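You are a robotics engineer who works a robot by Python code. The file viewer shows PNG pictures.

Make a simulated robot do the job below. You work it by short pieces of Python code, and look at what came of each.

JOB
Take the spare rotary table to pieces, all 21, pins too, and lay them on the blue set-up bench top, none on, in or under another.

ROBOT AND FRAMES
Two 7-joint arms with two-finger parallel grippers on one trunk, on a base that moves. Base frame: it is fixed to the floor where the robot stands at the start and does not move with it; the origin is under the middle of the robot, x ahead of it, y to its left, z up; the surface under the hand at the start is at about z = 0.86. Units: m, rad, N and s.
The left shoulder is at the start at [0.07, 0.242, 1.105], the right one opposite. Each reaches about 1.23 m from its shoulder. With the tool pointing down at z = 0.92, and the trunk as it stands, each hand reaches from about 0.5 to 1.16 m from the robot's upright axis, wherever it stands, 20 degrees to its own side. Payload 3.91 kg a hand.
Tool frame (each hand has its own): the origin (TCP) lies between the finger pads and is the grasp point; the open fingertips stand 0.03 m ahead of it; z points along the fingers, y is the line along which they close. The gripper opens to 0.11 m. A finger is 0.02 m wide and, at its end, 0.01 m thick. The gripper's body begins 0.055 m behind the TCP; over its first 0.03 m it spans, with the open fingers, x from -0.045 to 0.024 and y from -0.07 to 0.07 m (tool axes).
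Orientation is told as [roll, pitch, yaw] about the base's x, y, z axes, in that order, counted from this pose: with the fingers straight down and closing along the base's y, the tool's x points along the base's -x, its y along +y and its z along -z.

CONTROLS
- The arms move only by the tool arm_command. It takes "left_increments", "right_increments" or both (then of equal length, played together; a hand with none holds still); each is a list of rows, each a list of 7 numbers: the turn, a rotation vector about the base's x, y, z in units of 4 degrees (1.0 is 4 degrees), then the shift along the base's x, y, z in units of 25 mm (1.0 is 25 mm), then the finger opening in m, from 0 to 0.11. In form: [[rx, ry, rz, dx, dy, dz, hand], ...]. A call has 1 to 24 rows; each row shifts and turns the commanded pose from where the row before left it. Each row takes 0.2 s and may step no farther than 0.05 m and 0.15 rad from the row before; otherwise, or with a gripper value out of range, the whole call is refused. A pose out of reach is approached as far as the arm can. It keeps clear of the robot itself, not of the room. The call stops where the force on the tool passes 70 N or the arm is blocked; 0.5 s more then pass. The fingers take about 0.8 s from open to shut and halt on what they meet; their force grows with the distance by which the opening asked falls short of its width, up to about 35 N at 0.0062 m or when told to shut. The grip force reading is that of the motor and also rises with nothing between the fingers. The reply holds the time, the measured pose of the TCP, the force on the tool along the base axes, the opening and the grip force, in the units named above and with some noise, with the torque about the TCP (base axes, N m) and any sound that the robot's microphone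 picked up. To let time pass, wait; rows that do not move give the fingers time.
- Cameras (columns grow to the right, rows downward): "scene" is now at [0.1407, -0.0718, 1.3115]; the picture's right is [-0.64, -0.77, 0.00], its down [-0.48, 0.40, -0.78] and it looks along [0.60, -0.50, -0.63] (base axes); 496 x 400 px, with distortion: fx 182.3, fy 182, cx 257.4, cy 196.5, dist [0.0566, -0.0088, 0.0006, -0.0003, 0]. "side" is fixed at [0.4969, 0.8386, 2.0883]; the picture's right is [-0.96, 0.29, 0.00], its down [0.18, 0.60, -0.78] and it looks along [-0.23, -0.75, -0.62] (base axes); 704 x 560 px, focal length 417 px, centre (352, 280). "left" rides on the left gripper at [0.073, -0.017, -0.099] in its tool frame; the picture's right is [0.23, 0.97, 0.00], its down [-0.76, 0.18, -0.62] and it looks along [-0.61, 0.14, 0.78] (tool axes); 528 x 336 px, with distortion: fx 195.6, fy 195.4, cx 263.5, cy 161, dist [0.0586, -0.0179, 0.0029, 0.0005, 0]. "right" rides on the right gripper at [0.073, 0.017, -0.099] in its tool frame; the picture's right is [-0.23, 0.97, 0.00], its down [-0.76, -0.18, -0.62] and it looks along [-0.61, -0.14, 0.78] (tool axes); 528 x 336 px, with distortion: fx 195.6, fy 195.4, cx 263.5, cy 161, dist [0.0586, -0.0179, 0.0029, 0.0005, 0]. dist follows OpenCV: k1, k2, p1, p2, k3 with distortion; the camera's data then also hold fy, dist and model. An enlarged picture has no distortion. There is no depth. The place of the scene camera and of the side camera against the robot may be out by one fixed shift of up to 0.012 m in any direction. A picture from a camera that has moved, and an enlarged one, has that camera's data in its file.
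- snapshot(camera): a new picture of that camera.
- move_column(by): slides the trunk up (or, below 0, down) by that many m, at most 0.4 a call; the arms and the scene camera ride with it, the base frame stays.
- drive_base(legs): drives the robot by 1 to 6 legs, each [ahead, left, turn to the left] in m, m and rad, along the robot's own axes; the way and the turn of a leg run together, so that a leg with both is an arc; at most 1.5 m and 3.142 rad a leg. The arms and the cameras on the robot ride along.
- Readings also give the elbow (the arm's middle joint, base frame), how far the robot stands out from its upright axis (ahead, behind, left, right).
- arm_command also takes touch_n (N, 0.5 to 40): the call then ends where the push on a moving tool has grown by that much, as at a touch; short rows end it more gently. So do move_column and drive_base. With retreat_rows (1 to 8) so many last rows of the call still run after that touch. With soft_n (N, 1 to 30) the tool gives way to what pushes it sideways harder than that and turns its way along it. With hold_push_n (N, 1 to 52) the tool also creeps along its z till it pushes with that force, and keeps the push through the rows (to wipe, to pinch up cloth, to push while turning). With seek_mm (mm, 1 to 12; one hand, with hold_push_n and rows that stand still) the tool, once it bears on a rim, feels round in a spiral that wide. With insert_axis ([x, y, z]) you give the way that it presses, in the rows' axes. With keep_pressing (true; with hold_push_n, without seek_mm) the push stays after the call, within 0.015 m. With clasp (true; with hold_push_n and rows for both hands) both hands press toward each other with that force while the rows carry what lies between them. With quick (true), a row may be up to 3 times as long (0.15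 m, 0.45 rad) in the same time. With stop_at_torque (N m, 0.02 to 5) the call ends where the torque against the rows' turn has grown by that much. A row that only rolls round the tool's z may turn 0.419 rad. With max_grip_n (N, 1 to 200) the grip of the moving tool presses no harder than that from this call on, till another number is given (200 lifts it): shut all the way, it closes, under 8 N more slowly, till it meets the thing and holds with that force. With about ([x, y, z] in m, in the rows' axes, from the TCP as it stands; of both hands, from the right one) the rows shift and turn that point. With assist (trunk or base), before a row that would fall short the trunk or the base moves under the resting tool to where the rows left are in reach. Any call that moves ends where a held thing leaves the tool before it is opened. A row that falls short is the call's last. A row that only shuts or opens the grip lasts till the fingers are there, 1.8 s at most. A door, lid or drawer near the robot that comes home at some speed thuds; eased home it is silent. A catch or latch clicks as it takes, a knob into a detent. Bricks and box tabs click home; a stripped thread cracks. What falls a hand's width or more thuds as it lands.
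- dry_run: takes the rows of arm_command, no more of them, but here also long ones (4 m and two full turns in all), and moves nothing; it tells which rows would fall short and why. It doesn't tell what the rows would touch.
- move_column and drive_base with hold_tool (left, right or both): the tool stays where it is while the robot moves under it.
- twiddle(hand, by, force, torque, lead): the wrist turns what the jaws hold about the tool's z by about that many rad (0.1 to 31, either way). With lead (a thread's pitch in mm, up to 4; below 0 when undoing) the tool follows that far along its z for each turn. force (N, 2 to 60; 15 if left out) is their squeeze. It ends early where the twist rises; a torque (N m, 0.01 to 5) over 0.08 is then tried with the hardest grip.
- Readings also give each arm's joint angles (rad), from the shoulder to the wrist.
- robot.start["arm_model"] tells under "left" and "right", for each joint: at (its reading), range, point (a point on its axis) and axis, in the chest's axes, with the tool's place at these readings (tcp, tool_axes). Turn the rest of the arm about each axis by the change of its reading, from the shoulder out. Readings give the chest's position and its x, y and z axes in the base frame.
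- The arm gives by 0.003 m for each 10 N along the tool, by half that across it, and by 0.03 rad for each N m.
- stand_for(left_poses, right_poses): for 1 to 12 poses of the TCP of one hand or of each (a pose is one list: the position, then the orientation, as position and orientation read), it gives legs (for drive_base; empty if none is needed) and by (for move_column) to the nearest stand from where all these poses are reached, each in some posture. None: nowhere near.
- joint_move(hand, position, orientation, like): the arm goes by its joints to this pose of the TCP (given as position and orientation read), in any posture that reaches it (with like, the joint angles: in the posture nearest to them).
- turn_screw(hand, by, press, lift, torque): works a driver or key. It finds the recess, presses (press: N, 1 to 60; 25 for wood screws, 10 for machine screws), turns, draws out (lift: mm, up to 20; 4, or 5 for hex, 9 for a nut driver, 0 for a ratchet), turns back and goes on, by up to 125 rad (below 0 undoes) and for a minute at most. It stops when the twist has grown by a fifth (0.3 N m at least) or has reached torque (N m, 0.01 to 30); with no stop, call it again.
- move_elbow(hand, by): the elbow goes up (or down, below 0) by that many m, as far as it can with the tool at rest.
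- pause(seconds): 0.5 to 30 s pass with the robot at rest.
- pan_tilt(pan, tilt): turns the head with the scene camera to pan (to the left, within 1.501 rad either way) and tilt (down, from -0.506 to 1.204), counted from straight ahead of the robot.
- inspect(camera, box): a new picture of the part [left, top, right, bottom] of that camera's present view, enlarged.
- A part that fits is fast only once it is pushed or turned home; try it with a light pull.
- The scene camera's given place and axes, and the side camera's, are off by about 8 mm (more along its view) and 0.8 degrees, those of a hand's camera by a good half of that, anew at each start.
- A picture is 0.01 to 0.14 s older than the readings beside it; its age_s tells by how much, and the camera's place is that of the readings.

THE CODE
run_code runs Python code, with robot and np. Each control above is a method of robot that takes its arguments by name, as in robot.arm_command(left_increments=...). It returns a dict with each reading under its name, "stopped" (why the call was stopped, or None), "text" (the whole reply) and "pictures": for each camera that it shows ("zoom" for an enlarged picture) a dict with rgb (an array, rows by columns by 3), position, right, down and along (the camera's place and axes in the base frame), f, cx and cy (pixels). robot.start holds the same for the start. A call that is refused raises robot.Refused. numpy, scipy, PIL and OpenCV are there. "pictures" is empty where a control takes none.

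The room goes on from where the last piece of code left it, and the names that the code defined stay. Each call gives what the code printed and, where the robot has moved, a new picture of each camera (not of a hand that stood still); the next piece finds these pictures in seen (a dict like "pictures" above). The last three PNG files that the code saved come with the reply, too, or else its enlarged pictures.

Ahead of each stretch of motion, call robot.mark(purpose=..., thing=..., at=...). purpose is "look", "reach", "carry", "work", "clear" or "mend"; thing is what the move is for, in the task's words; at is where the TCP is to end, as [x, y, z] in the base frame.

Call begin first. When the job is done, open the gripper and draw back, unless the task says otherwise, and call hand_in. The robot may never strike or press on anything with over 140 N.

Request:
begin()

```text
The code runs in /workdir/runs/start0.
time_s: 0.0
left_position: [0.8896, -0.0295, 1.1827]
left_orientation: [0.002, 0.002, 0.0]
left_force: [-0.4, -0.9, -0.5]
left_wrist_torque: [-0.02, 0.01, -0.03]
left_gripper_width: 0.1099
left_grip_force: 0.0
left_joint angles: [1.761, 0.265, -1.33, 1.22, -1.496, 1.897, -2.152]
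left_elbow: [0.5894, 0.3517, 1.2134]
right_position: [0.4911, -0.6272, 1.1875]
right_orientation: [0.001, 0.002, 0.0]
right_force: [1.1, -0.7, 0.1]
right_wrist_torque: [0.0, -0.01, 0.03]
right_gripper_width: 0.1098
right_grip_force: 0.1
right_joint angles: [0.698, 1.742, -0.227, 2.002, -1.237, 1.934, -2.726]
right_elbow: [0.0435, -0.7779, 1.1935]
trunk travel left (down, up): [-0.55, 0.39]
robot x, y, heading: [0.0016, 0.0007, -0.001]
stands out: [0.953, 0.27, 0.438, 0.868]
chest position: [0.0094, -0.0047, 1.1051]
chest axes: [[1.0, 0.0, -0.0081], [0.0, 1.0, 0.0043], [0.0081, -0.0043, 1.0]]
head pan, tilt: [-0.689, 0.668]
at 0 s; pictures: scene, right, left, side
```

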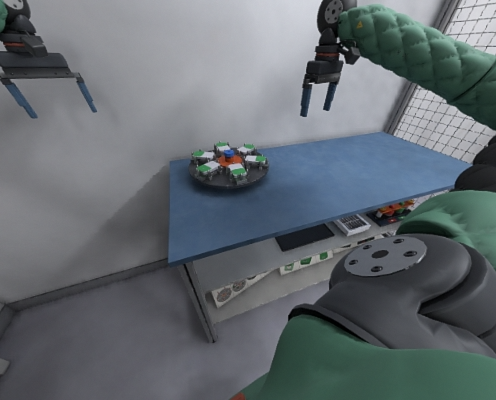

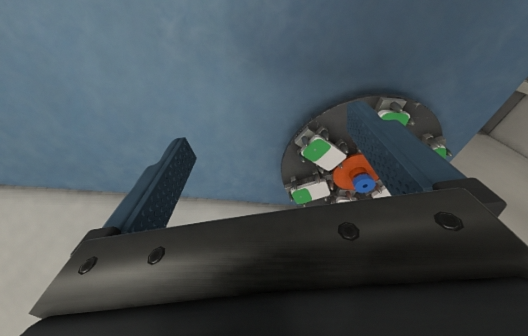

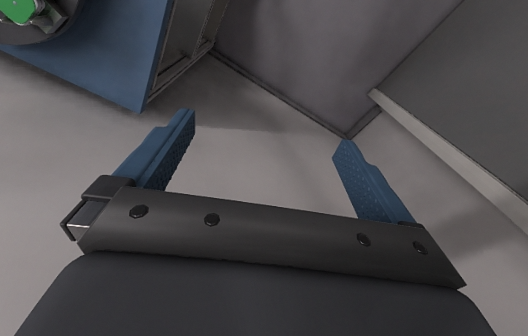

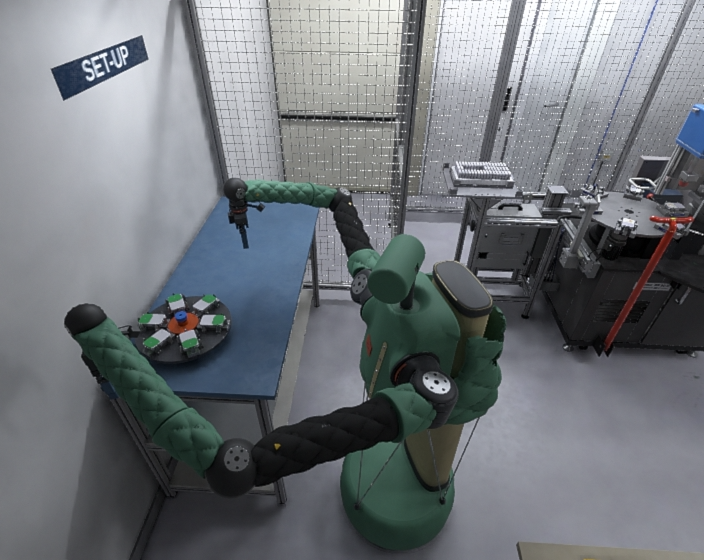

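```python
import numpy as np, cv2
from PIL import Image
print(robot.start.keys())
for k,v in robot.start['pictures'].items():
    print(k,{a:b for a,b in v.items() if a!='rgb'})
print(robot.start['arm_model'])
def save(p,name,s=1):
    im=Image.fromarray(np.asarray(p['rgb']).astype(np.uint8))
    if s!=1: im=im.resize((im.width*s,im.height*s),Image.LANCZOS)
    im.save(name)
r1=robot.inspect(camera='scene',box=[180,125,280,205]); 
r2=robot.inspect(camera='side',box=[125,280,245,375]);
r3=robot.inspect(camera='right',box=[270,85,460,215]);
for r,n in ((r1,'a'),(r2,'b'),(r3,'c')):
    p=r['pictures']['zoom']; print(p['rgb'].shape,{a:b for a,b in p.items() if a!='rgb'}); save(p,n+'.png')
```

```text
dict_keys(['stopped', 'text', 'time_s', 'left_position', 'left_orientation', 'left_force', 'left_wrist_torque', 'left_gripper_width', 'left_grip_force', 'left_joint angles', 'left_elbow', 'right_position', 'right_orientation', 'right_force', 'right_wrist_torque', 'right_gripper_width', 'right_grip_force', 'right_joint angles', 'right_elbow', 'trunk travel left (down, up)', 'robot x, y, heading', 'stands out', 'chest position', 'chest axes', 'head pan, tilt', 'pictures', 'arm_model'])
scene {'position': array([ 0.1407, -0.0718,  1.3115]), 'right': array([-0.6365, -0.7713,  0.0018]), 'down': array([-0.4847,  0.3982, -0.7787]), 'along': array([ 0.5999, -0.4966, -0.6273]), 'f': 182.3, 'cx': 257.4, 'cy': 196.5, 'fy': 182.0, 'dist': array([ 0.0566, -0.0088,  0.0006, -0.0003,  0.    ]), 'model': 'radial', 'age_s': 0.023}
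right {'position': array([ 0.4168, -0.6106,  1.2851]), 'right': array([0.2283, 0.9735, 0.0019]), 'down': array([ 0.7622, -0.1799,  0.6218]), 'along': array([ 0.6058, -0.1406, -0.7831]), 'f': 195.6, 'cx': 263.5, 'cy': 161.0, 'fy': 195.4, 'dist': array([ 0.0586, -0.0179,  0.0029,  0.0005,  0.    ]), 'model': 'radial', 'age_s': 0.02}
left {'position': array([ 0.8151, -0.0466,  1.2803]), 'right': array([-2.272e-01,  9.739e-01,  3.000e-04]), 'down': array([0.7624, 0.1777, 0.6222]), 'along': array([ 0.6059,  0.1416, -0.7828]), 'f': 195.6, 'cx': 263.5, 'cy': 161.0, 'fy': 195.4, 'dist': array([ 0.0586, -0.0179,  0.0029,  0.0005,  0.    ]), 'model': 'radial', 'age_s': 0.017}
side {'position': array([0.4969, 0.8386, 2.0883]), 'right': array([-0.9571,  0.2899,  0.    ]), 'down': array([ 0.1805,  0.5961, -0.7823]), 'along': array([-0.2268, -0.7487, -0.6229]), 'f': 416.6, 'cx': 352.0, 'cy': 280.0, 'age_s': 0.022}
{'left': {'at': [1.76139, 0.26529, -1.33081, 1.22051, -1.4961, 1.89752, -2.15199], 'range': [[-1.15192, 2.96706], [-0.40143, 2.56563], [-2.56563, 2.56563], [0.03491, 2.51327], [-2.86234, 2.86234], [-2.00713, 2.00713], [-3.00197, 3.00197]], 'point': [[0.061, 0.1607, 0.0005], [0.061, 0.2473, 0.0002], [0.2145, 0.29, 0.0309], [0.5802, 0.3548, 0.1132], [0.6928, 0.2498, 0.1697], [0.8677, -0.018, 0.2834], [0.8685, -0.0184, 0.2284]], 'axis': [[0.0, -1.0, 0.0043], [-0.1974, 0.0043, 0.9803], [-0.946, -0.263, -0.1893], [0.2528, -0.2335, -0.9389], [-0.515, 0.789, -0.3349], [0.8356, 0.5492, 0.009], [-0.0156, 0.0073, 0.9999]], 'slides': [False, False, False, False, False, False, False], 'tcp': [0.8706, -0.0194, 0.0934], 'tool_axes': [[-0.9999, -0.0003, -0.0156], [-0.0002, 1.0, -0.0074], [0.0156, -0.0073, -0.9999]]}, 'right': {'at': [0.69761, 1.74236, -0.22707, 2.00189, -1.23814, 1.93365,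 -2.72708], 'range': [[-1.15192, 2.96706], [-0.40143, 2.56563], [-2.56563, 2.56563], [0.03491, 2.51327], [-2.86234, 2.86234], [-2.00713, 2.00713], [-3.00197, 3.00197]], 'point': [[0.061, -0.1511, 0.0019], [0.061, -0.2377, 0.0023], [0.043, -0.3975, 0.0241], [0.034, -0.7716, 0.0921], [0.1799, -0.7449, 0.1621], [0.4687, -0.6165, 0.2859], [0.4695, -0.6169, 0.2309]], 'axis': [[0.0, -1.0, 0.0043], [-0.7611, -0.0028, -0.6486], [-0.1108, -0.9847, 0.1343], [-0.4513, 0.1702, 0.876], [0.8508, 0.3783, 0.3648], [-0.4019, 0.9156, -0.0122], [0.0146, -0.007, -0.9999]], 'slides': [False, False, False, False, False, False, False], 'tcp': [0.4714, -0.6178, 0.0959], 'tool_axes': [[-0.9999, 0.0008, -0.0146], [0.0009, 1.0, -0.007], [0.0146, -0.007, -0.9999]]}}
(394, 496, 3) {'position': array([ 0.1407, -0.0718,  1.3115]), 'right': array([-0.6365, -0.7713,  0.0018]), 'down': array([-0.4847,  0.3982, -0.7787]), 'along': array([ 0.5999, -0.4966, -0.6273]), 'f': 903.8, 'cx': 381.9, 'cy': 351.9, 'age_s': 0.023}
(560, 704, 3) {'position': array([0.4969, 0.8386, 2.0883]), 'right': array([-0.9571,  0.2899,  0.    ]), 'down': array([ 0.1805,  0.5961, -0.7823]), 'along': array([-0.2268, -0.7487, -0.6229]), 'f': 2443.8, 'cx': 1331.7, 'cy': 1.3, 'age_s': 0.022}
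(335, 528, 3) {'position': array([ 0.4168, -0.6106,  1.2851]), 'right': array([0.2283, 0.9735, 0.0019]), 'down': array([ 0.7622, -0.1799,  0.6218]), 'along': array([ 0.6058, -0.1406, -0.7831]), 'f': 506.2, 'cx': 11.2, 'cy': 195.9, 'age_s': 0.02}
at 0 s; pictures: a.png, b.png, c.png
```

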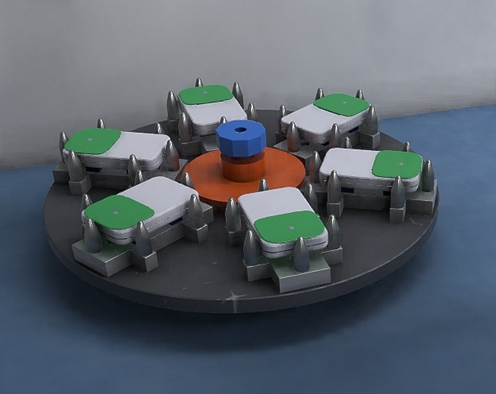

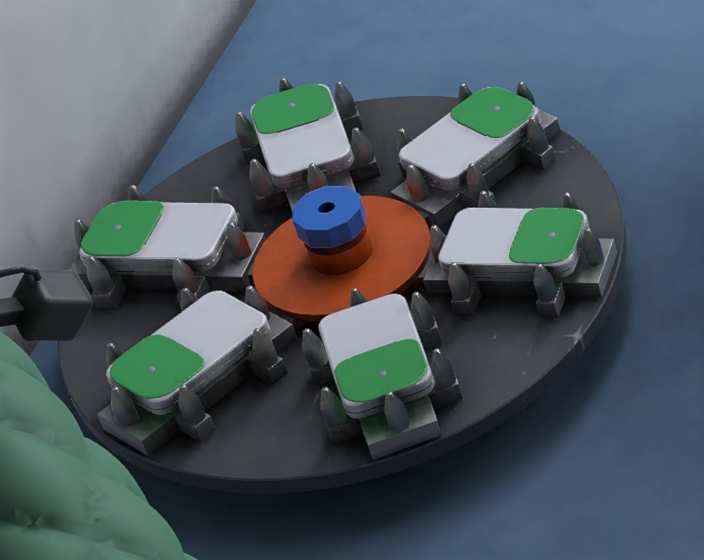

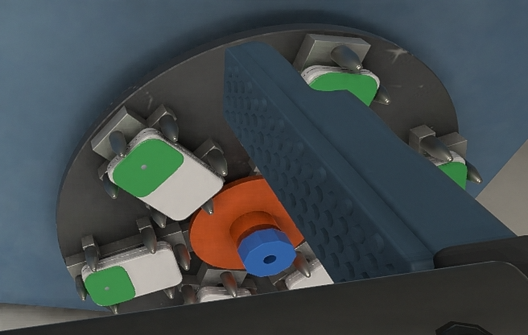

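```python
def ray(p,u,v):
    if 'dist' in p and p.get('dist') is not None and np.any(p['dist']):
        K=np.array([[p['f'],0,p['cx']],[0,p.get('fy',p['f']),p['cy']],[0,0,1.]])
        x,y=cv2.undistortPoints(np.array([[[u,v]]],float),K,np.array(p['dist'],float))[0,0]
    else:
        x,y=(u-p['cx'])/p['f'],(v-p['cy'])/p.get('fy',p['f'])
    d=x*np.array(p['right'])+y*np.array(p['down'])+np.array(p['along'])
    return np.array(p['position']),d/np.linalg.norm(d)
def onz(p,u,v,z):
    o,d=ray(p,u,v); return o+d*(z-o[2])/d[2]
def proj(p,X):
    X=np.atleast_2d(np.array(X,float))-p['position']
    c=np.stack([X@p['right'],X@p['down'],X@p['along']],1)
    K=np.array([[p['f'],0,p['cx']],[0,p.get('fy',p['f']),p['cy']],[0,0,1.]])
    D=np.array(p['dist'],float) if p.get('dist') is not None else np.zeros(5)
    return cv2.projectPoints(c,np.zeros(3),np.zeros(3),K,D)[0][:,0,:]
def tri(obs):
    A=np.zeros((3,3));b=np.zeros(3);R=[]
    for p,u,v in obs:
        o,d=ray(p,u,v);M=np.eye(3)-np.outer(d,d);A+=M;b+=M@o;R.append((o,M))
    X=np.linalg.solve(A,b)
    return X,[np.linalg.norm(M@(X-o)) for o,M in R]
np.set_printoptions(precision=4,suppress=True)
pa,pb,pc=[r['pictures']['zoom'] for r in (r1,r2,r3)]
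print('knob',tri([(pa,241,130),(pb,327,208),(pc,269,259)]))
print('knob',tri([(pa,241,130),(pb,327,208)]))
P0=robot.start['pictures']
ra=robot.inspect(camera='scene',box=[186,135,272,200]);save(ra['pictures']['zoom'],'a.png',2)
rb=robot.inspect(camera='left',box=[0,0,110,70]);save(rb['pictures']['zoom'],'b.png',2)
rc=robot.inspect(camera='right',box=[280,125,380,210]);save(rc['pictures']['zoom'],'c.png',2)
```

```text
knob (array([ 0.7874, -0.4597,  0.973 ]), [np.float64(0.014224776829374336), np.float64(0.01604995067820406), np.float64(0.005823088118184088)])
knob (array([ 0.7863, -0.455 ,  0.9787]), [np.float64(0.014678248908550252), np.float64(0.014678248908550346)])
at 0 s; pictures: a.png, b.png, c.png
```

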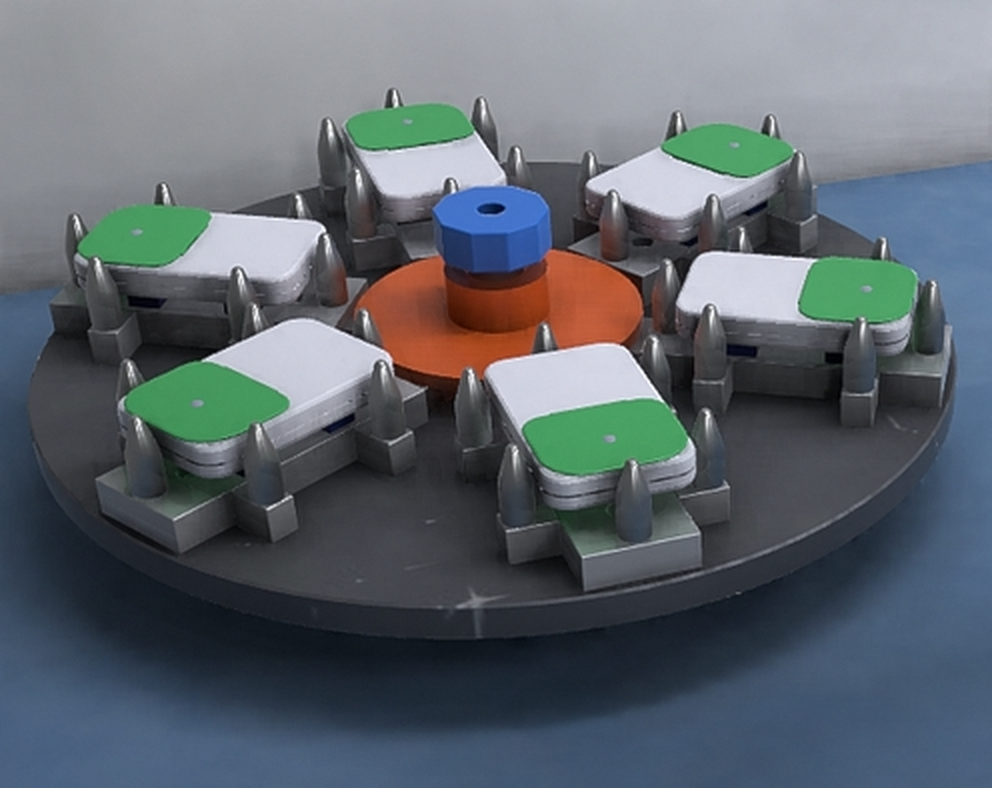

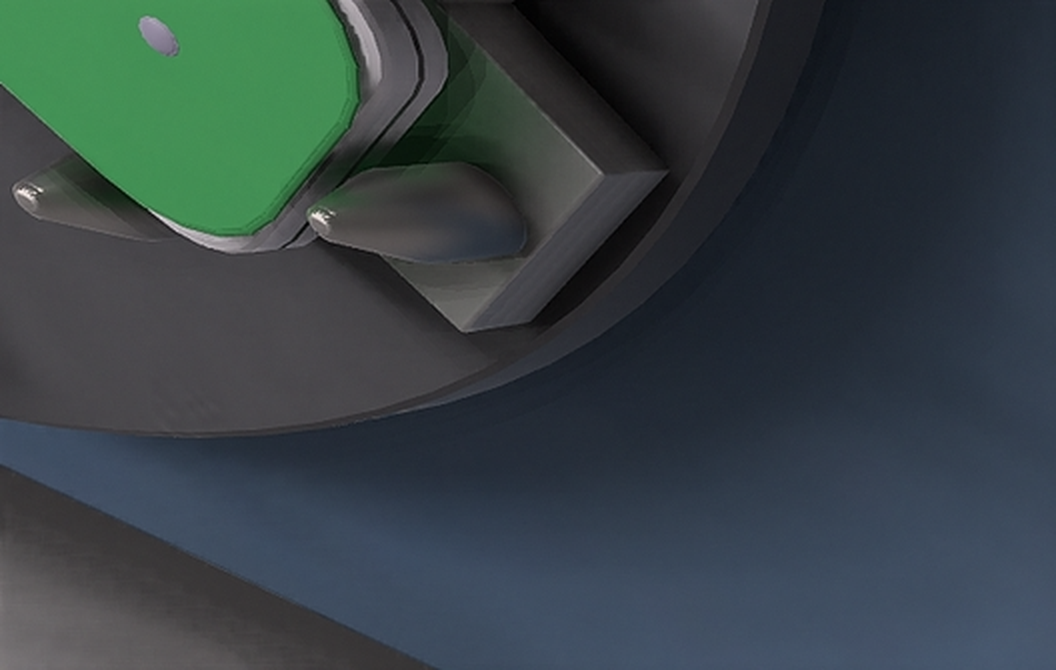

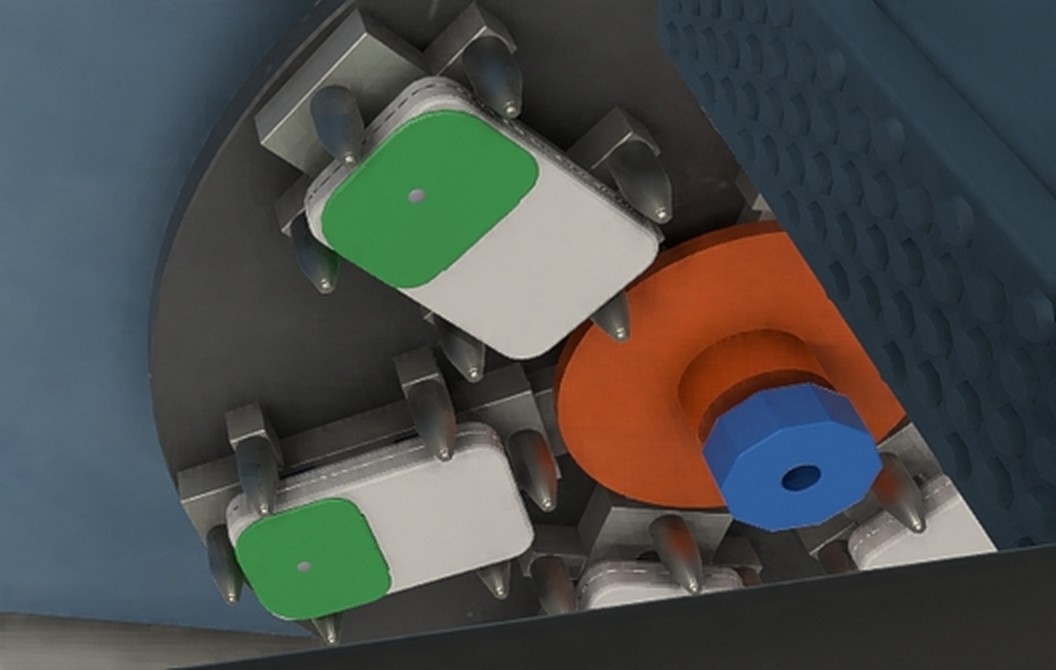

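```python
S=P0['scene'];SD=P0['side']
for uv in [(168,263),(170,160),(385,132),(440,190),(300,231)]:
    print('scene',uv,onz(S,*uv,0.86))
for uv in [(275,396),(319,208),(222,198),(150,390)]:
    print('side',uv,onz(SD,*uv,0.86))
print('left cam corner',onz(P0['left'],141,112,0.86), onz(P0['left'],0,52,0.86),onz(P0['left'],168,0,0.86))
print('right cam edge',onz(P0['right'],0,185,0.86),onz(P0['right'],280,205,0.86),onz(P0['right'],527,80,0.86),onz(P0['right'],455,155,0.86))
save(S,'a.png',3);save(SD,'b.png',2);save(P0['right'],'c.png',3)
```

```text
scene (168, 263) [ 0.5053 -0.0635  0.86  ]
scene (170, 160) [ 1.0899 -0.2726  0.86  ]
scene (385, 132) [ 0.5623 -1.5344  0.86  ]
scene (440, 190) [ 0.1452 -1.0152  0.86  ]
scene (300, 231) [ 0.3511 -0.4224  0.86  ]
side (275, 396) [ 0.4974 -0.091   0.86  ]
side (319, 208) [ 0.0381 -1.3644  0.86  ]
side (222, 198) [ 0.5921 -1.6669  0.86  ]
side (150, 390) [ 0.9188 -0.2452  0.86  ]
left cam corner [ 1.0651 -0.2711  0.86  ] [ 0.9981 -0.5027  0.86  ] [ 0.8489 -0.1981  0.86  ]
right cam edge [ 0.6532 -1.4506  0.86  ] [ 0.9423 -0.6761  0.86  ] [ 0.6618 -0.122   0.86  ] [ 0.8394 -0.1955  0.86  ]
at 0 s; pictures: a.png, b.png, c.png
```

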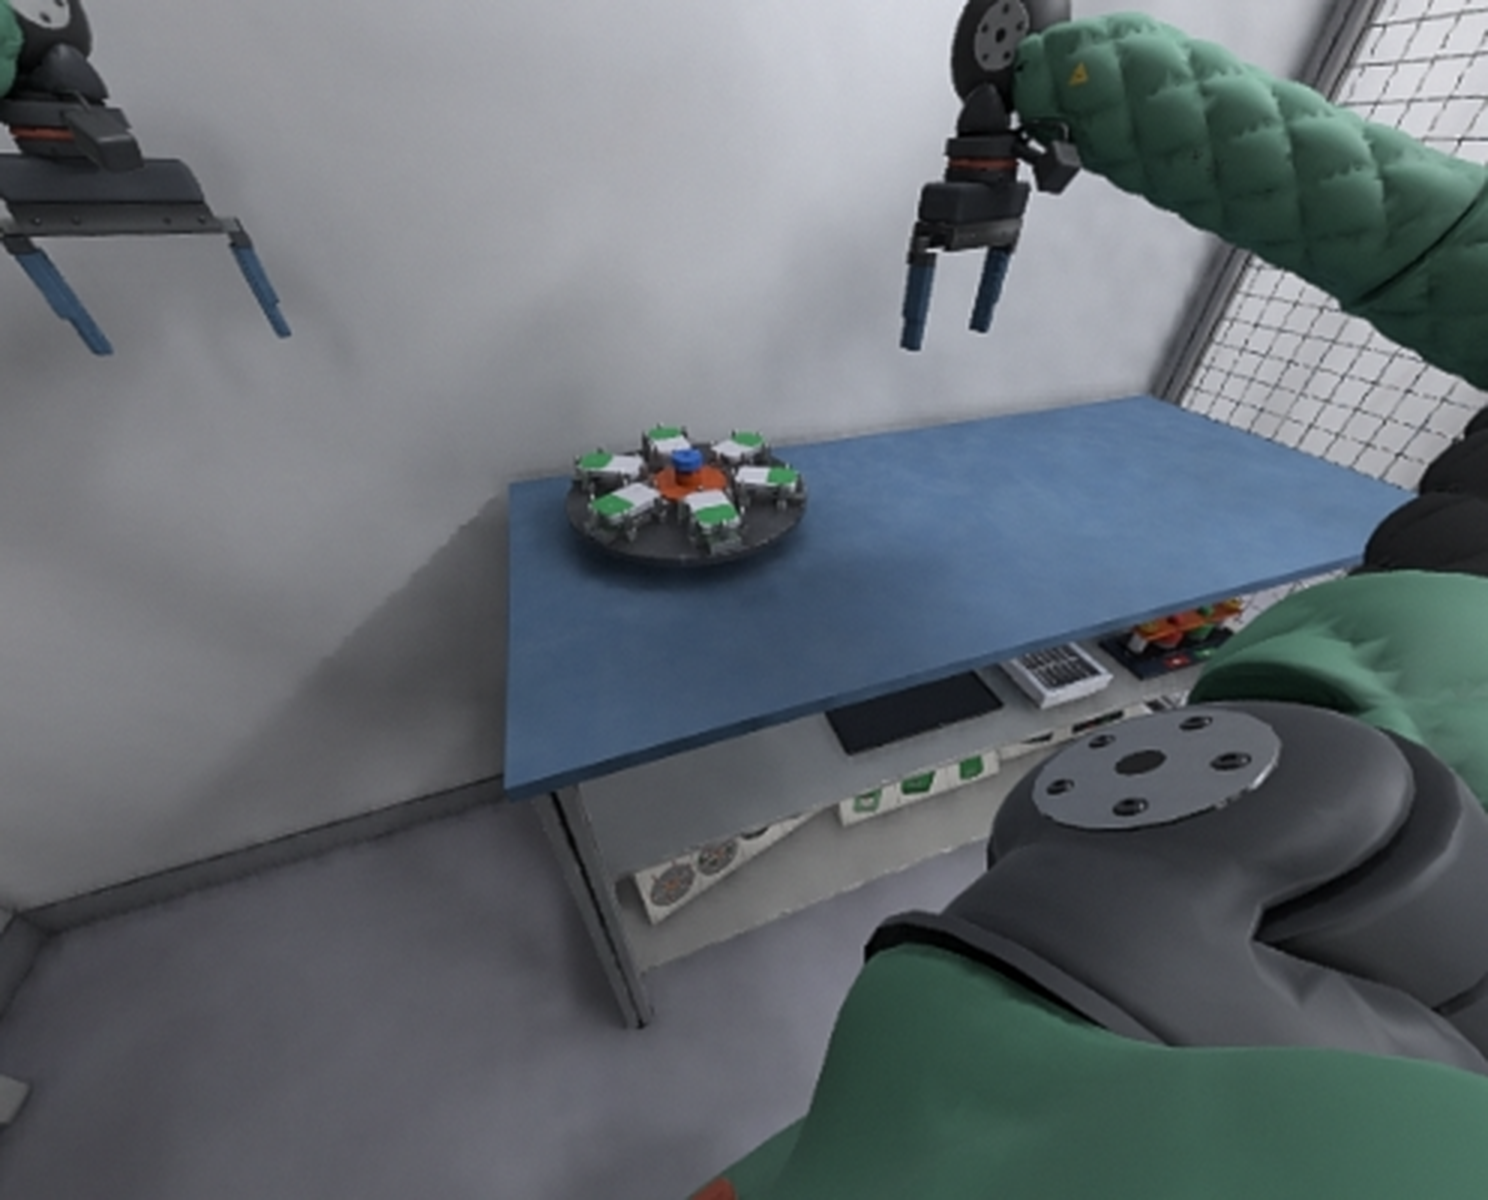

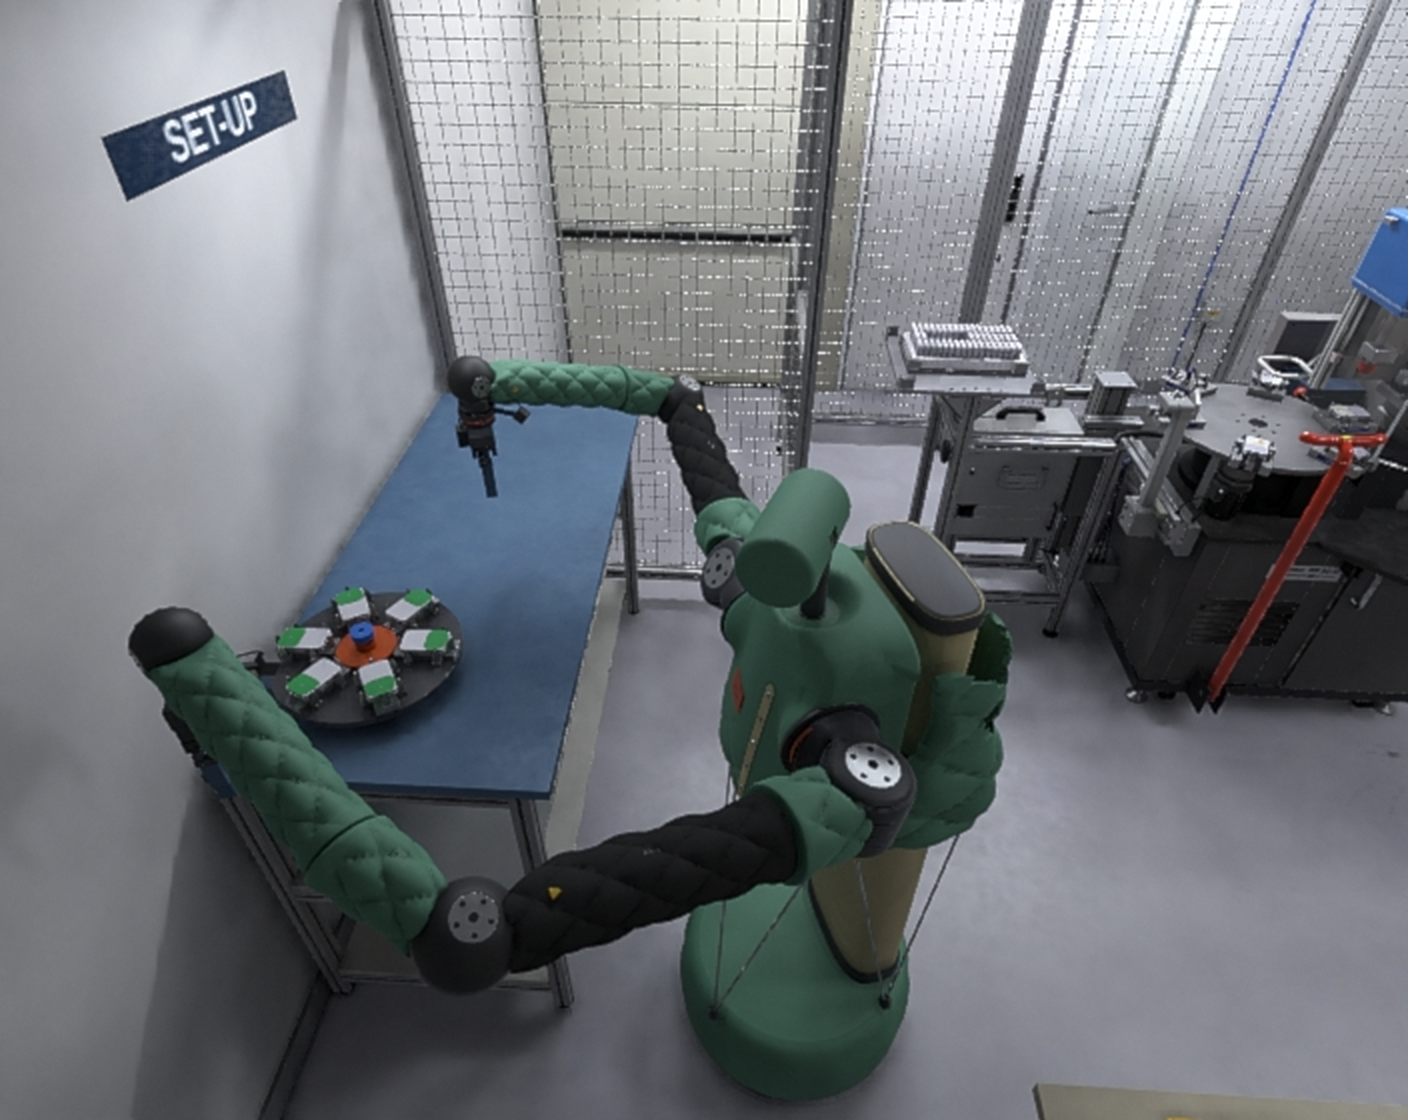

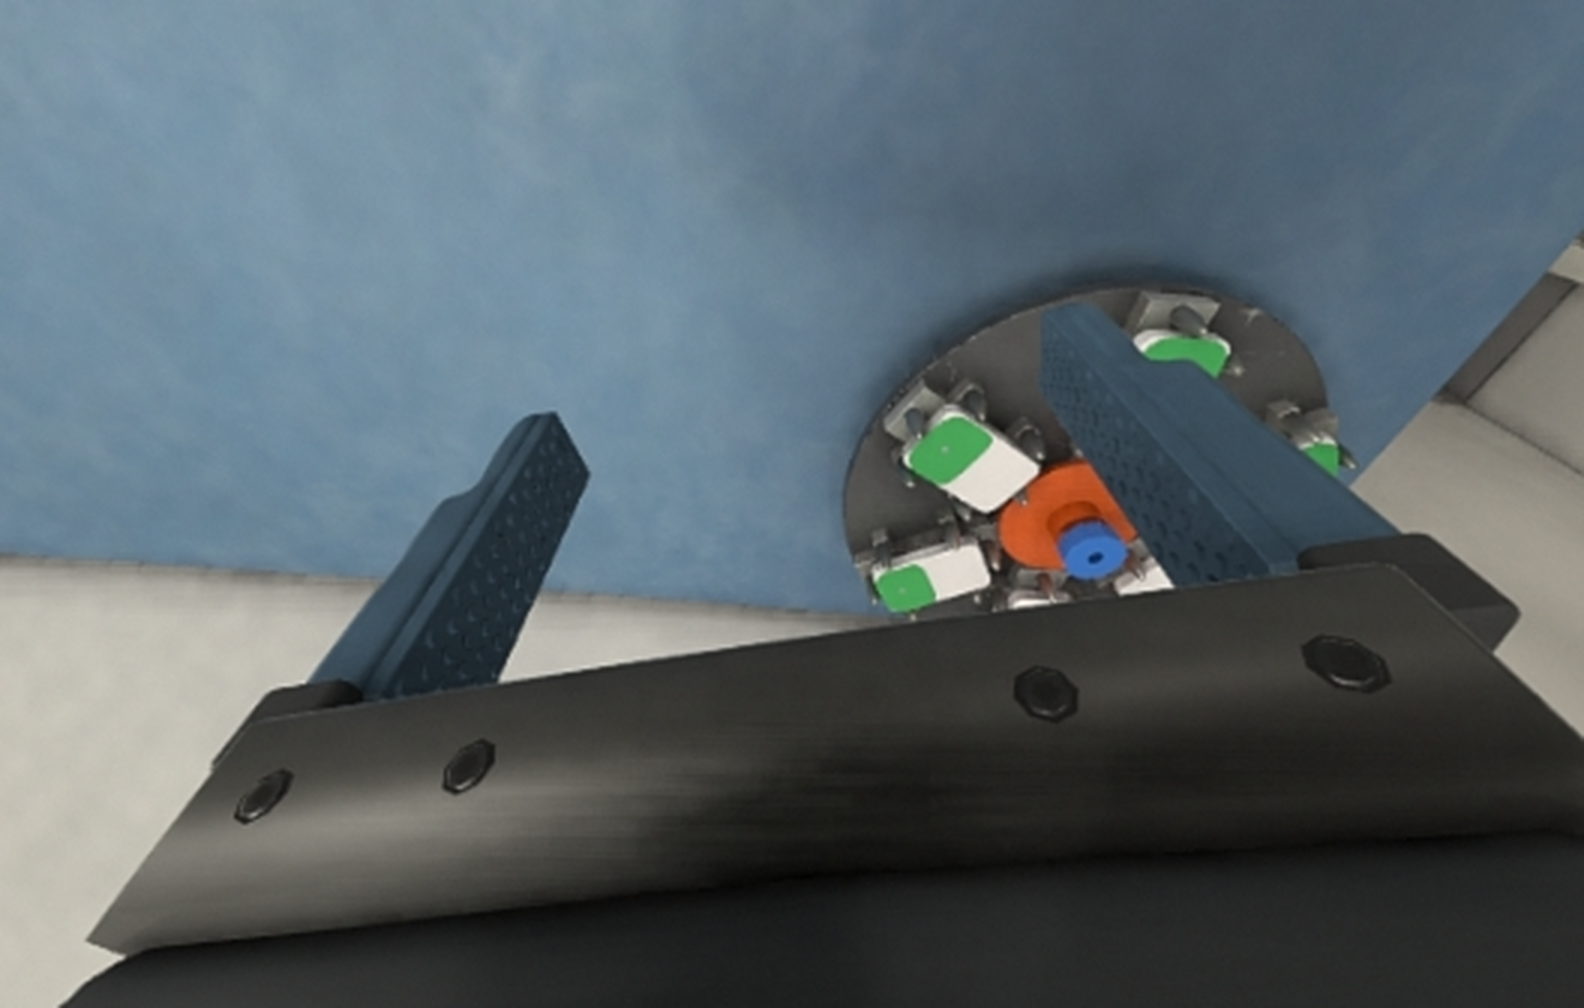

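```python
from scipy.optimize import least_squares
from scipy.spatial.transform import Rotation as Rot
za,zl,zr=[r['pictures']['zoom'] for r in (ra,rb,rc)]
def h2(u,v,s=2): return ((u+0.5)/s-0.5,(v+0.5)/s-0.5)
print(onz(zl,*h2(159,36),0.955))
dots={'scene':(za,{'A':h2(408,121),'B':h2(734,145),'C':h2(867,289),'D':h2(610,439),'E':h2(198,403),'F':h2(137,232),'K':h2(491,208)}),
'side':(pb,{'A':(118,227),'B':(292,104),'C':(497,112),'D':(550,234),'E':(381,371),'F':(151,369),'K':(327,208)}),
'right':(zr,{'C':h2(417,196),'B':h2(304,567),'K':h2(800,478)})}
for k in 'ABCDEFK':
    print(k,tri([(p,*d[k]) for p,d in dots.values() if k in d]))
z2=robot.inspect(camera='right',box=[360,85,460,175])['pictures']['zoom'];save(z2,'a.png',2)
z3=robot.inspect(camera='scene',box=[215,155,260,192])['pictures']['zoom'];save(z3,'b.png',2)
z4=robot.inspect(camera='side',box=[150,300,215,352])['pictures']['zoom'];save(z4,'c.png',2)
```

```text
[ 0.8881 -0.3514  0.955 ]
A (array([ 0.923 , -0.4982,  0.9584]), [np.float64(0.015802182941948042), np.float64(0.015802182941948024)])
B (array([ 0.8207, -0.6028,  0.9497]), [np.float64(0.017468922678129193), np.float64(0.0179163108391356), np.float64(0.006225891864687335)])
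C (array([ 0.6816, -0.5565,  0.9494]), [np.float64(0.014747251321807039), np.float64(0.015443685353703883), np.float64(0.007921165146884332)])
D (array([ 0.6501, -0.4102,  0.96  ]), [np.float64(0.01379603485410277), np.float64(0.013796034854102659)])
E (array([ 0.7551, -0.3153,  0.9611]), [np.float64(0.013391775537157691), np.float64(0.013391775537157594)])
F (array([ 0.8919, -0.3585,  0.9597]), [np.float64(0.014111732705544264), np.float64(0.014111732705544172)])
K (array([ 0.7874, -0.4593,  0.9735]), [np.float64(0.014162511862926684), np.float64(0.015843865691173183), np.float64(0.006035689481973048)])
at 0 s; pictures: a.png, b.png, c.png
```

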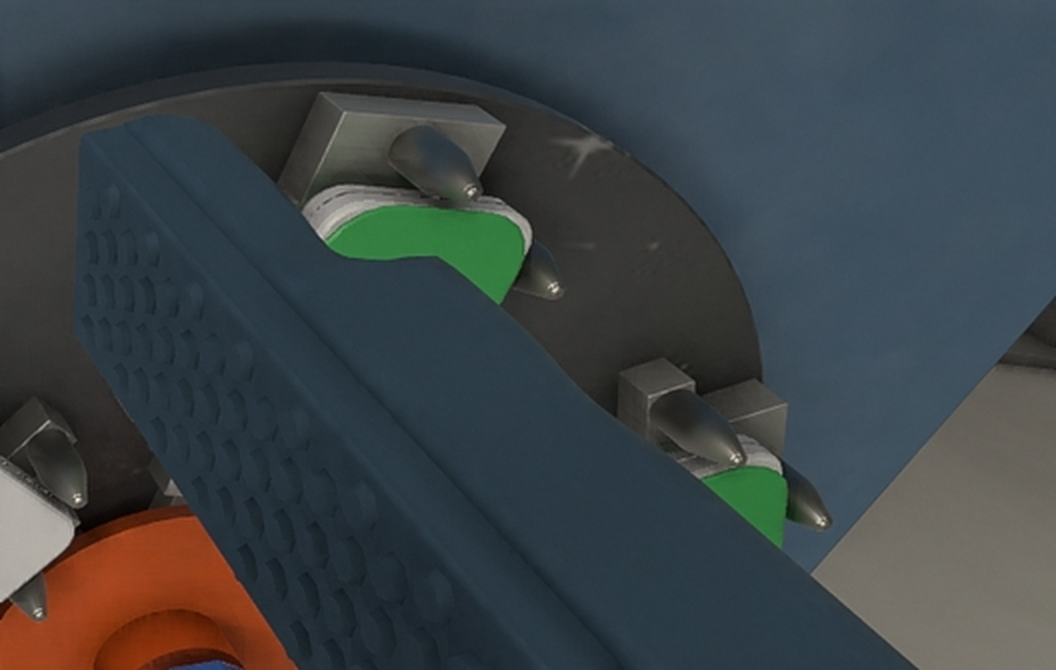

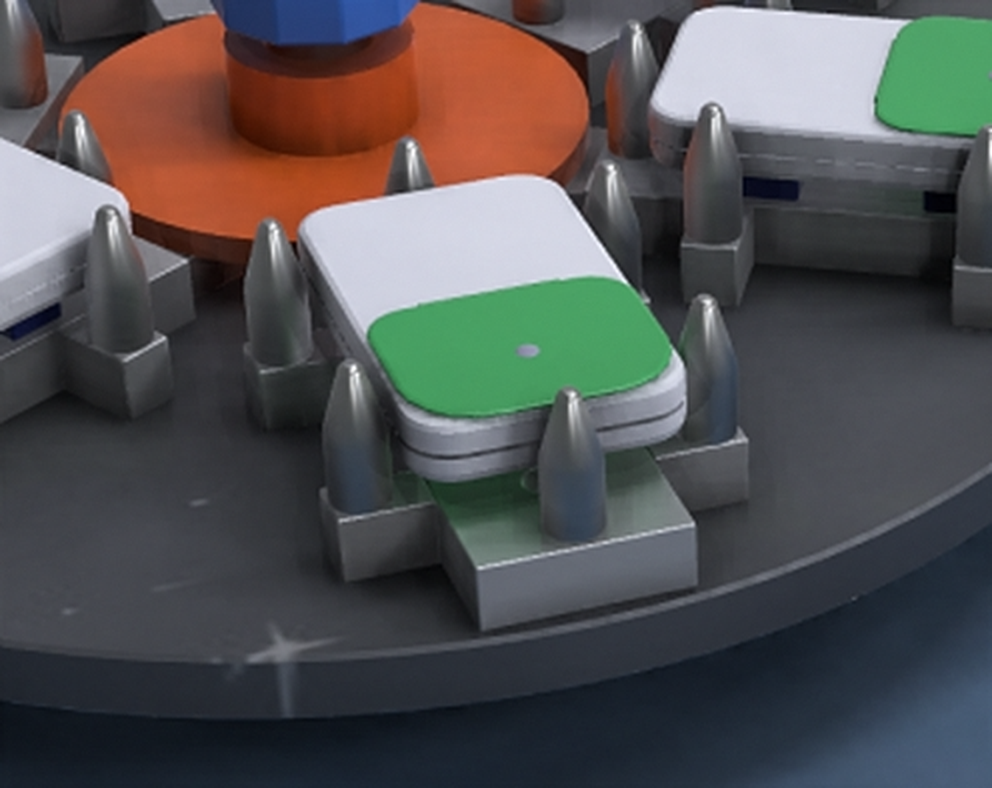

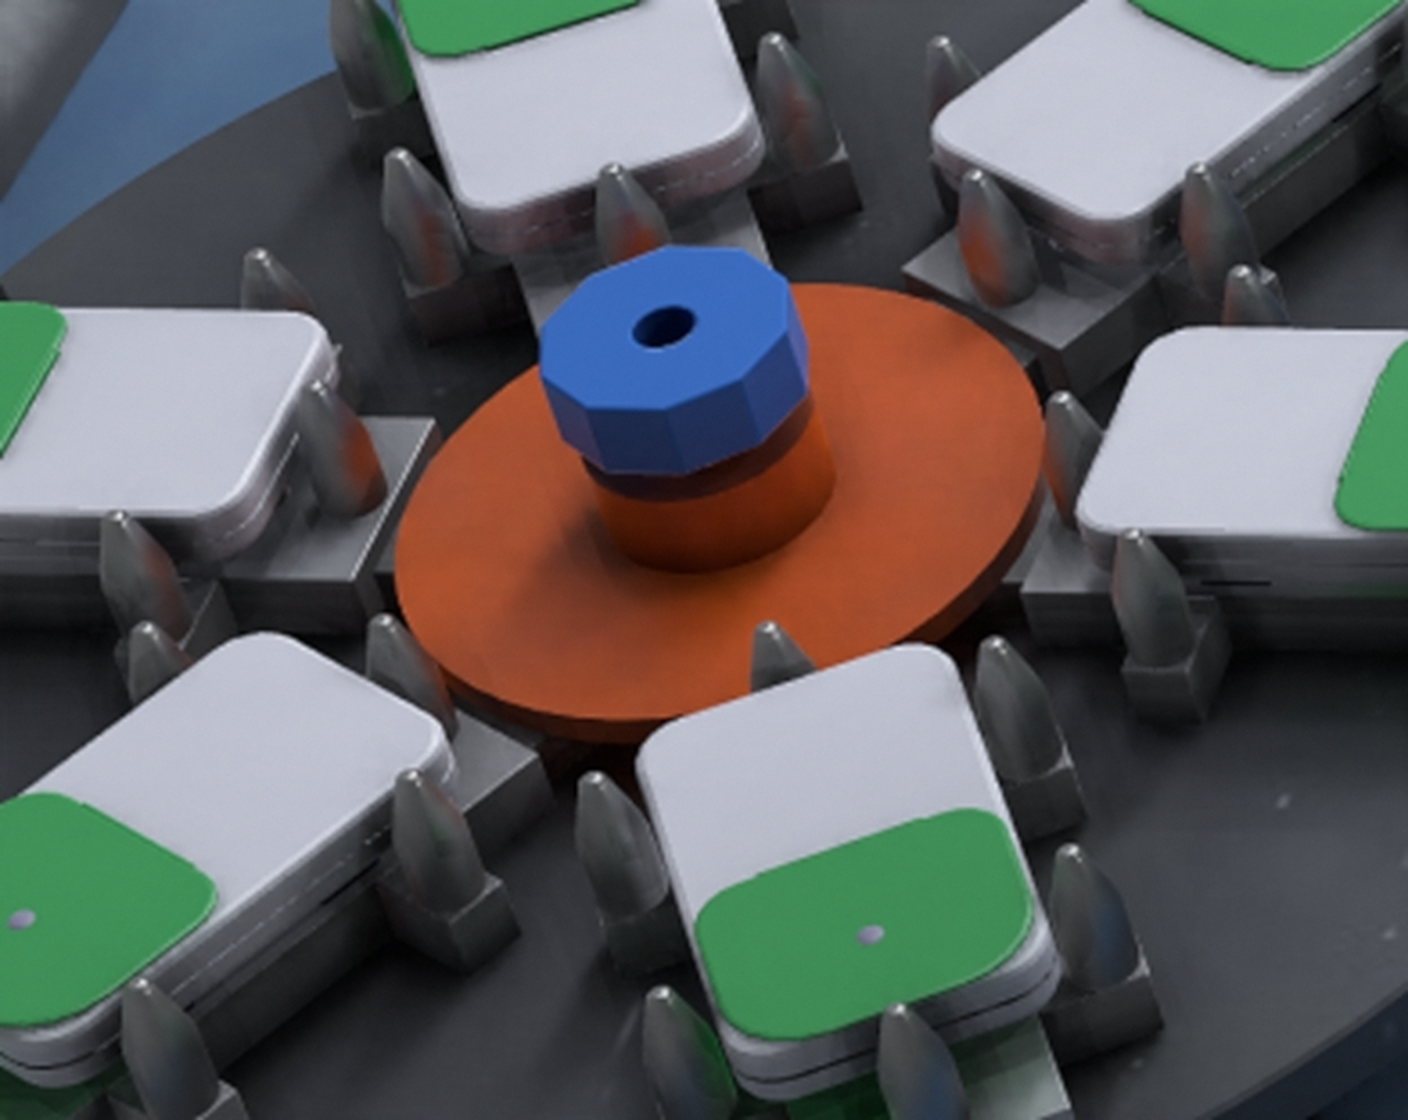

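```python
def corr(p,d):
    q=dict(p);R=Rot.from_rotvec(d[3:6]).as_matrix()
    q['position']=np.array(p['position'])+d[:3]
    for k in ('right','down','along'): q[k]=R@np.array(p[k])
    return q
names='ABCDEF'
def nestframe(m,i):
    a=m['th']-i*np.pi/3
    return np.array([np.cos(a),np.sin(a),0]),np.array([-np.sin(a),np.cos(a),0])
def model_pts(m):
    c=np.array([m['cx'],m['cy'],0]);P={}
    for i,n in enumerate(names):
        e,t=nestframe(m,i)
        P[n]=c+e*m['rd']+[0,0,m['zd']]
        for j,(r,w) in enumerate([(m['ri'],0),(m['ro'],0),(m['r1'],m['w']),(m['r1'],-m['w']),(m['r2'],m['w']),(m['r2'],-m['w'])]):
            P[n+str(j)]=c+e*r+t*w+[0,0,m['zt']]
    P['K']=c+[0,0,m['zk']]
    return P
m0=dict(cx=.787,cy=-.458,th=-0.3,rd=.143,zd=.955,ri=.07,ro=.172,r1=.09,r2=.15,w=.035,zt=.957,zk=.975)
keys=list(m0)
tips={'scene':[(za,[h2(*x) for x in [(632,463),(512,446),(471,370),(706,411),(652,338),(544,325),(136,418),(260,425),(381,362),(128,363),(252,306),(364,312),(75,216),(95,259),(238,269),(163,186),(299,196),(326,234),(932,283),(863,320),(709,307),(882,240),(739,230),(668,261),(770,118),(799,154),(712,197),(677,114),(590,153),(613,192),(393,92),(328,120),(356,169),(482,99),(515,148),(451,181)]])],
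'right':[(zr,[h2(*x) for x in [(350,158),(513,111),(662,215),(622,333),(475,375),(325,286),(264,511),(445,455),(548,506),(232,600),(332,640),(501,595),(694,590),(920,528)]]),(z2,[h2(*x) for x in [(473,193),(555,290),(738,459),(824,522)]])],
'left':[(zl,[h2(318,217),h2(26,195)])],
'side':[(z4,[h2(*x) for x in [(612,170),(400,154),(773,39),(940,42),(977,175),(1199,169),(1242,270),(1060,397),(1132,535),(996,642),(767,627),(594,777),(1070,849),(660,991),(899,1008),(413,775),(384,619),(146,627),(140,984),(118,516),(316,386),(259,254)]])]}
obs=[(c,p,k,uv) for c,(p,d) in dots.items() for k,uv in d.items()]+[('left',zl,'F',h2(159,36))]
cams=['scene','side','right','left'];sig={'scene':(.010,.010),'side':(.010,.010),'right':(.003,.005),'left':(.003,.005)}
def unpack(x): return dict(zip(keys,x[:len(keys)])),{c:x[len(keys)+6*i:len(keys)+6*i+6] for i,c in enumerate(cams)}
def res(x,obs):
    m,D=unpack(x);P=model_pts(m);r=[]
    for c,p,k,uv in obs:
        r+=list((proj(corr(p,D[c]),P[k])[0]-uv)/p['f']/0.0008)
    for c in cams: r+=list(D[c][:3]/sig[c][0])+list(D[c][3:]/sig[c][1])
    r+=[(m[k]-m0[k])/0.1 for k in keys]
    return np.array(r)
x=np.r_[[m0[k] for k in keys],np.zeros(24)]
x=least_squares(res,x,args=(obs,)).x
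for it in range(3):
    m,D=unpack(x);P=model_pts(m);ks=[k for k in P if len(k)==2];o2=list(obs)
    for c,l in tips.items():
        for p,uvs in l:
            pr=proj(corr(p,D[c]),[P[k] for k in ks])
            for uv in uvs:
                j=np.argmin(np.linalg.norm(pr-uv,axis=1));o2.append((c,p,ks[j],uv))
    s=least_squares(res,x,args=(o2,),loss='soft_l1');x=s.x
m,D=unpack(x);print({k:round(v,4) for k,v in m.items()});print(D);print(np.sqrt(np.mean(s.fun**2)),np.abs(s.fun).max())
print(np.sqrt(np.diag(np.linalg.inv(s.jac.T@s.jac)))[:12])
```

```text
{'cx': np.float64(0.7779), 'cy': np.float64(-0.4631), 'th': np.float64(-0.3146), 'rd': np.float64(0.1441), 'zd': np.float64(0.95), 'ri': np.float64(0.0674), 'ro': np.float64(0.1683), 'r1': np.float64(0.09), 'r2': np.float64(0.1458), 'w': np.float64(0.0337), 'zt': np.float64(0.9546), 'zk': np.float64(0.9711)}
{'scene': array([-0.0153,  0.0042,  0.0029, -0.0196,  0.0014, -0.0123]), 'side': array([-0.0012,  0.0054, -0.0046,  0.0048,  0.0054, -0.0029]), 'right': array([ 0.006 , -0.0007, -0.0054,  0.0029,  0.0039,  0.0037]), 'left': array([-0.0023, -0.0001,  0.007 , -0.0055,  0.0027, -0.0092])}
0.6263158831166675 2.330804327423178
[0.0047 0.0028 0.0047 0.0009 0.0063 0.0005 0.0011 0.0006 0.0009 0.0002
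 0.0063 0.0063]
at 0 s; pictures: none, as the robot has not moved
```

```python
def NP(i,r,w,z,mm=None):
    mm=mm or m
    e,t=nestframe(mm,names.index(i) if isinstance(i,str) else i);return np.array([mm['cx'],mm['cy'],z])+e*r+t*w
def solve_local(ob,x0=(0.12,0.02,0.93)):
    f=lambda x: np.concatenate([(proj(p,NP(i,x[0],s*x[1],x[2]))[0]-uv)/p['f']*1000 for p,i,s,uv in ob])
    s=least_squares(f,x0);return s.x,np.abs(s.fun).max()
Z3=corr(z3,D['scene']);ZA=corr(za,D['scene']);Z4=corr(z4,D['side']);PB=corr(pb,D['side']);ZR=corr(zr,D['right']);Z2=corr(z2,D['right']);ZL=corr(zl,D['left'])
print('outer top',solve_local([(Z3,'D',-1,h2(478,567)),(Z3,'D',1,h2(696,522)),(ZA,'E',1,h2(176,518)),(ZA,'E',-1,h2(98,481))]))
print('outer bot',solve_local([(Z3,'D',-1,h2(480,628)),(Z3,'D',1,h2(696,585)),(ZA,'E',1,h2(180,553))]))
print('ear top',solve_local([(Z3,'D',-1,h2(338,517)),(Z3,'D',1,h2(748,440))]))
print('ear bot',solve_local([(Z3,'D',-1,h2(345,581)),(Z3,'D',1,h2(748,500))]))
print('inner top',solve_local([(Z4,'A',1,h2(356,578)),(Z4,'A',-1,h2(436,420)),(Z4,'C',-1,h2(903,271)),(Z4,'C',1,h2(1058,350))]))
def overlay(p,segs,name,s=2,pts=()):
    im=cv2.resize(np.asarray(p['rgb']).astype(np.uint8),None,fx=s,fy=s,interpolation=cv2.INTER_CUBIC)
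    for sg in segs:
        q=(proj(p,sg)+0.5)*s-0.5
        cv2.polylines(im,[np.round(q*16).astype(np.int32)],False,(255,255,0),1,cv2.LINE_AA,4)
    for X in pts:
        q=(proj(p,X)[0]+0.5)*s-0.5
        cv2.circle(im,tuple(np.round(q*16).astype(int)),40,(255,0,0),1,cv2.LINE_AA,4)
    Image.fromarray(im).save(name)
def circ(c,r,z,n=72): 
    a=np.linspace(0,2*np.pi,n+1);return np.stack([c[0]+r*np.cos(a),c[1]+r*np.sin(a),np.full(n+1,z)],1)
def fitcirc(ob,x0):
    def f(x):
        return [np.hypot(*(onz(p,*uv,x[1])[:2]-[m['cx'],m['cy']]))-x[0] for p,uv in ob]
    s=least_squares(f,x0);return s.x,np.abs(s.fun).max()
print('disc',fitcirc([(Z4,h2(*u)) for u in [(395,550),(430,660),(600,718),(1045,430),(1000,330),(830,284),(480,410),(1000,560)]],(0.05,0.93)))
print('dial',fitcirc([(PB,u) for u in [(625,225),(560,130),(420,96),(300,476),(180,468),(580,340),(62,370)]],(0.19,0.91)))
print('dial bot',fitcirc([(ZA,h2(*u)) for u in [(480,638),(250,612),(100,540),(800,568),(900,505)]],(0.19,0.91)))
print('knob',fitcirc([(Z4,h2(*u)) for u in [(541,368),(552,318),(605,272),(667,246),(735,248),(785,280),(788,326),(740,378),(665,410),(585,406)]],(0.02,0.97)))
print('boss base',fitcirc([(Z4,h2(*u)) for u in [(610,535),(680,571),(760,556),(820,510),(835,475)]],(0.02,0.94)))
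```

```text
outer top (array([0.175 , 0.0206, 0.9263]), np.float64(0.9743104090140706))
outer bot (array([0.1757, 0.0207, 0.9134]), np.float64(0.3217267464246542))
ear top (array([0.1519, 0.0397, 0.9269]), np.float64(0.5040136897169528))
ear bot (array([0.1522, 0.0395, 0.9134]), np.float64(0.0896170236362391))
inner top (array([0.0603, 0.0004, 0.9261]), np.float64(8.898902084514315))
disc (array([0.0566, 0.9283]), np.float64(0.0010449326190527033))
dial (array([0.1795, 0.9117]), np.float64(0.0014223757374820512))
dial bot (array([0.1789, 0.8992]), np.float64(0.0013288211932881988))
knob (array([0.0216, 0.9703]), np.float64(0.0007331970070130756))
boss base (array([0.0198, 0.9291]), np.float64(0.00037116430188746663))
at 0 s; pictures: none, as the robot has not moved
```

```python
SC=corr(S,D['scene']);SDC=corr(SD,D['side'])
print('FL',tri([(SC,*h2(505,790,3)),(SDC,*h2(552,792))]))
print('BL',tri([(SC,*h2(511,483,3)),(corr(P0['left'],D['left']),141,112)]))
print('BR',tri([(SC,*h2(1146,394,3)),(SDC,*h2(446,394))]))
print('FR',onz(SDC,*h2(638,417),0.86))
def toolR(o):
    return Rot.from_euler('xyz',o).as_matrix()@np.diag([-1,1,-1.])
st=robot.start
Rt=toolR(st['right_orientation']);pt=np.array(st['right_position'])
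for sy in (-1,1):
  for sx in (-1,1):
    X=pt+Rt@[0.01*sx,0.055*sy,0.03]
    print(sx,sy,(proj(P0['right'],X)[0]+.5)*3-.5,(proj(corr(P0['right'],D['right']),X)[0]+.5)*3-.5)
print(Rt.T@(P0['right']['position']-pt))
zf1=robot.inspect(camera='right',box=[140,120,228,176])['pictures']['zoom'];save(zf1,'a.png',2)
zf2=robot.inspect(camera='right',box=[325,88,413,144])['pictures']['zoom'];save(zf2,'b.png',2)
```

```text
FL (array([ 0.4854, -0.0713,  0.8649]), [np.float64(0.0018677078792590908), np.float64(0.0018677078792591593)])
BL (array([ 1.0629, -0.2824,  0.8641]), [np.float64(0.0041382800968063314), np.float64(0.004138280096806209)])
BR (array([ 0.5694, -1.6115,  0.8727]), [np.float64(0.00035291657717953127), np.float64(0.0003529165771795004)])
FR [ 0.0308 -1.3265  0.86  ]
-1 -1 [605.9215 475.7355] [591.1304 472.5143]
1 -1 [572.2407 414.7693] [554.4922 407.446 ]
-1 1 [1021.0501  394.7626] [1028.955   387.1323]
1 1 [1022.1833  318.8564] [1031.2369  305.5526]
[ 0.0745  0.0167 -0.0974]
at 0 s; pictures: a.png, b.png
```

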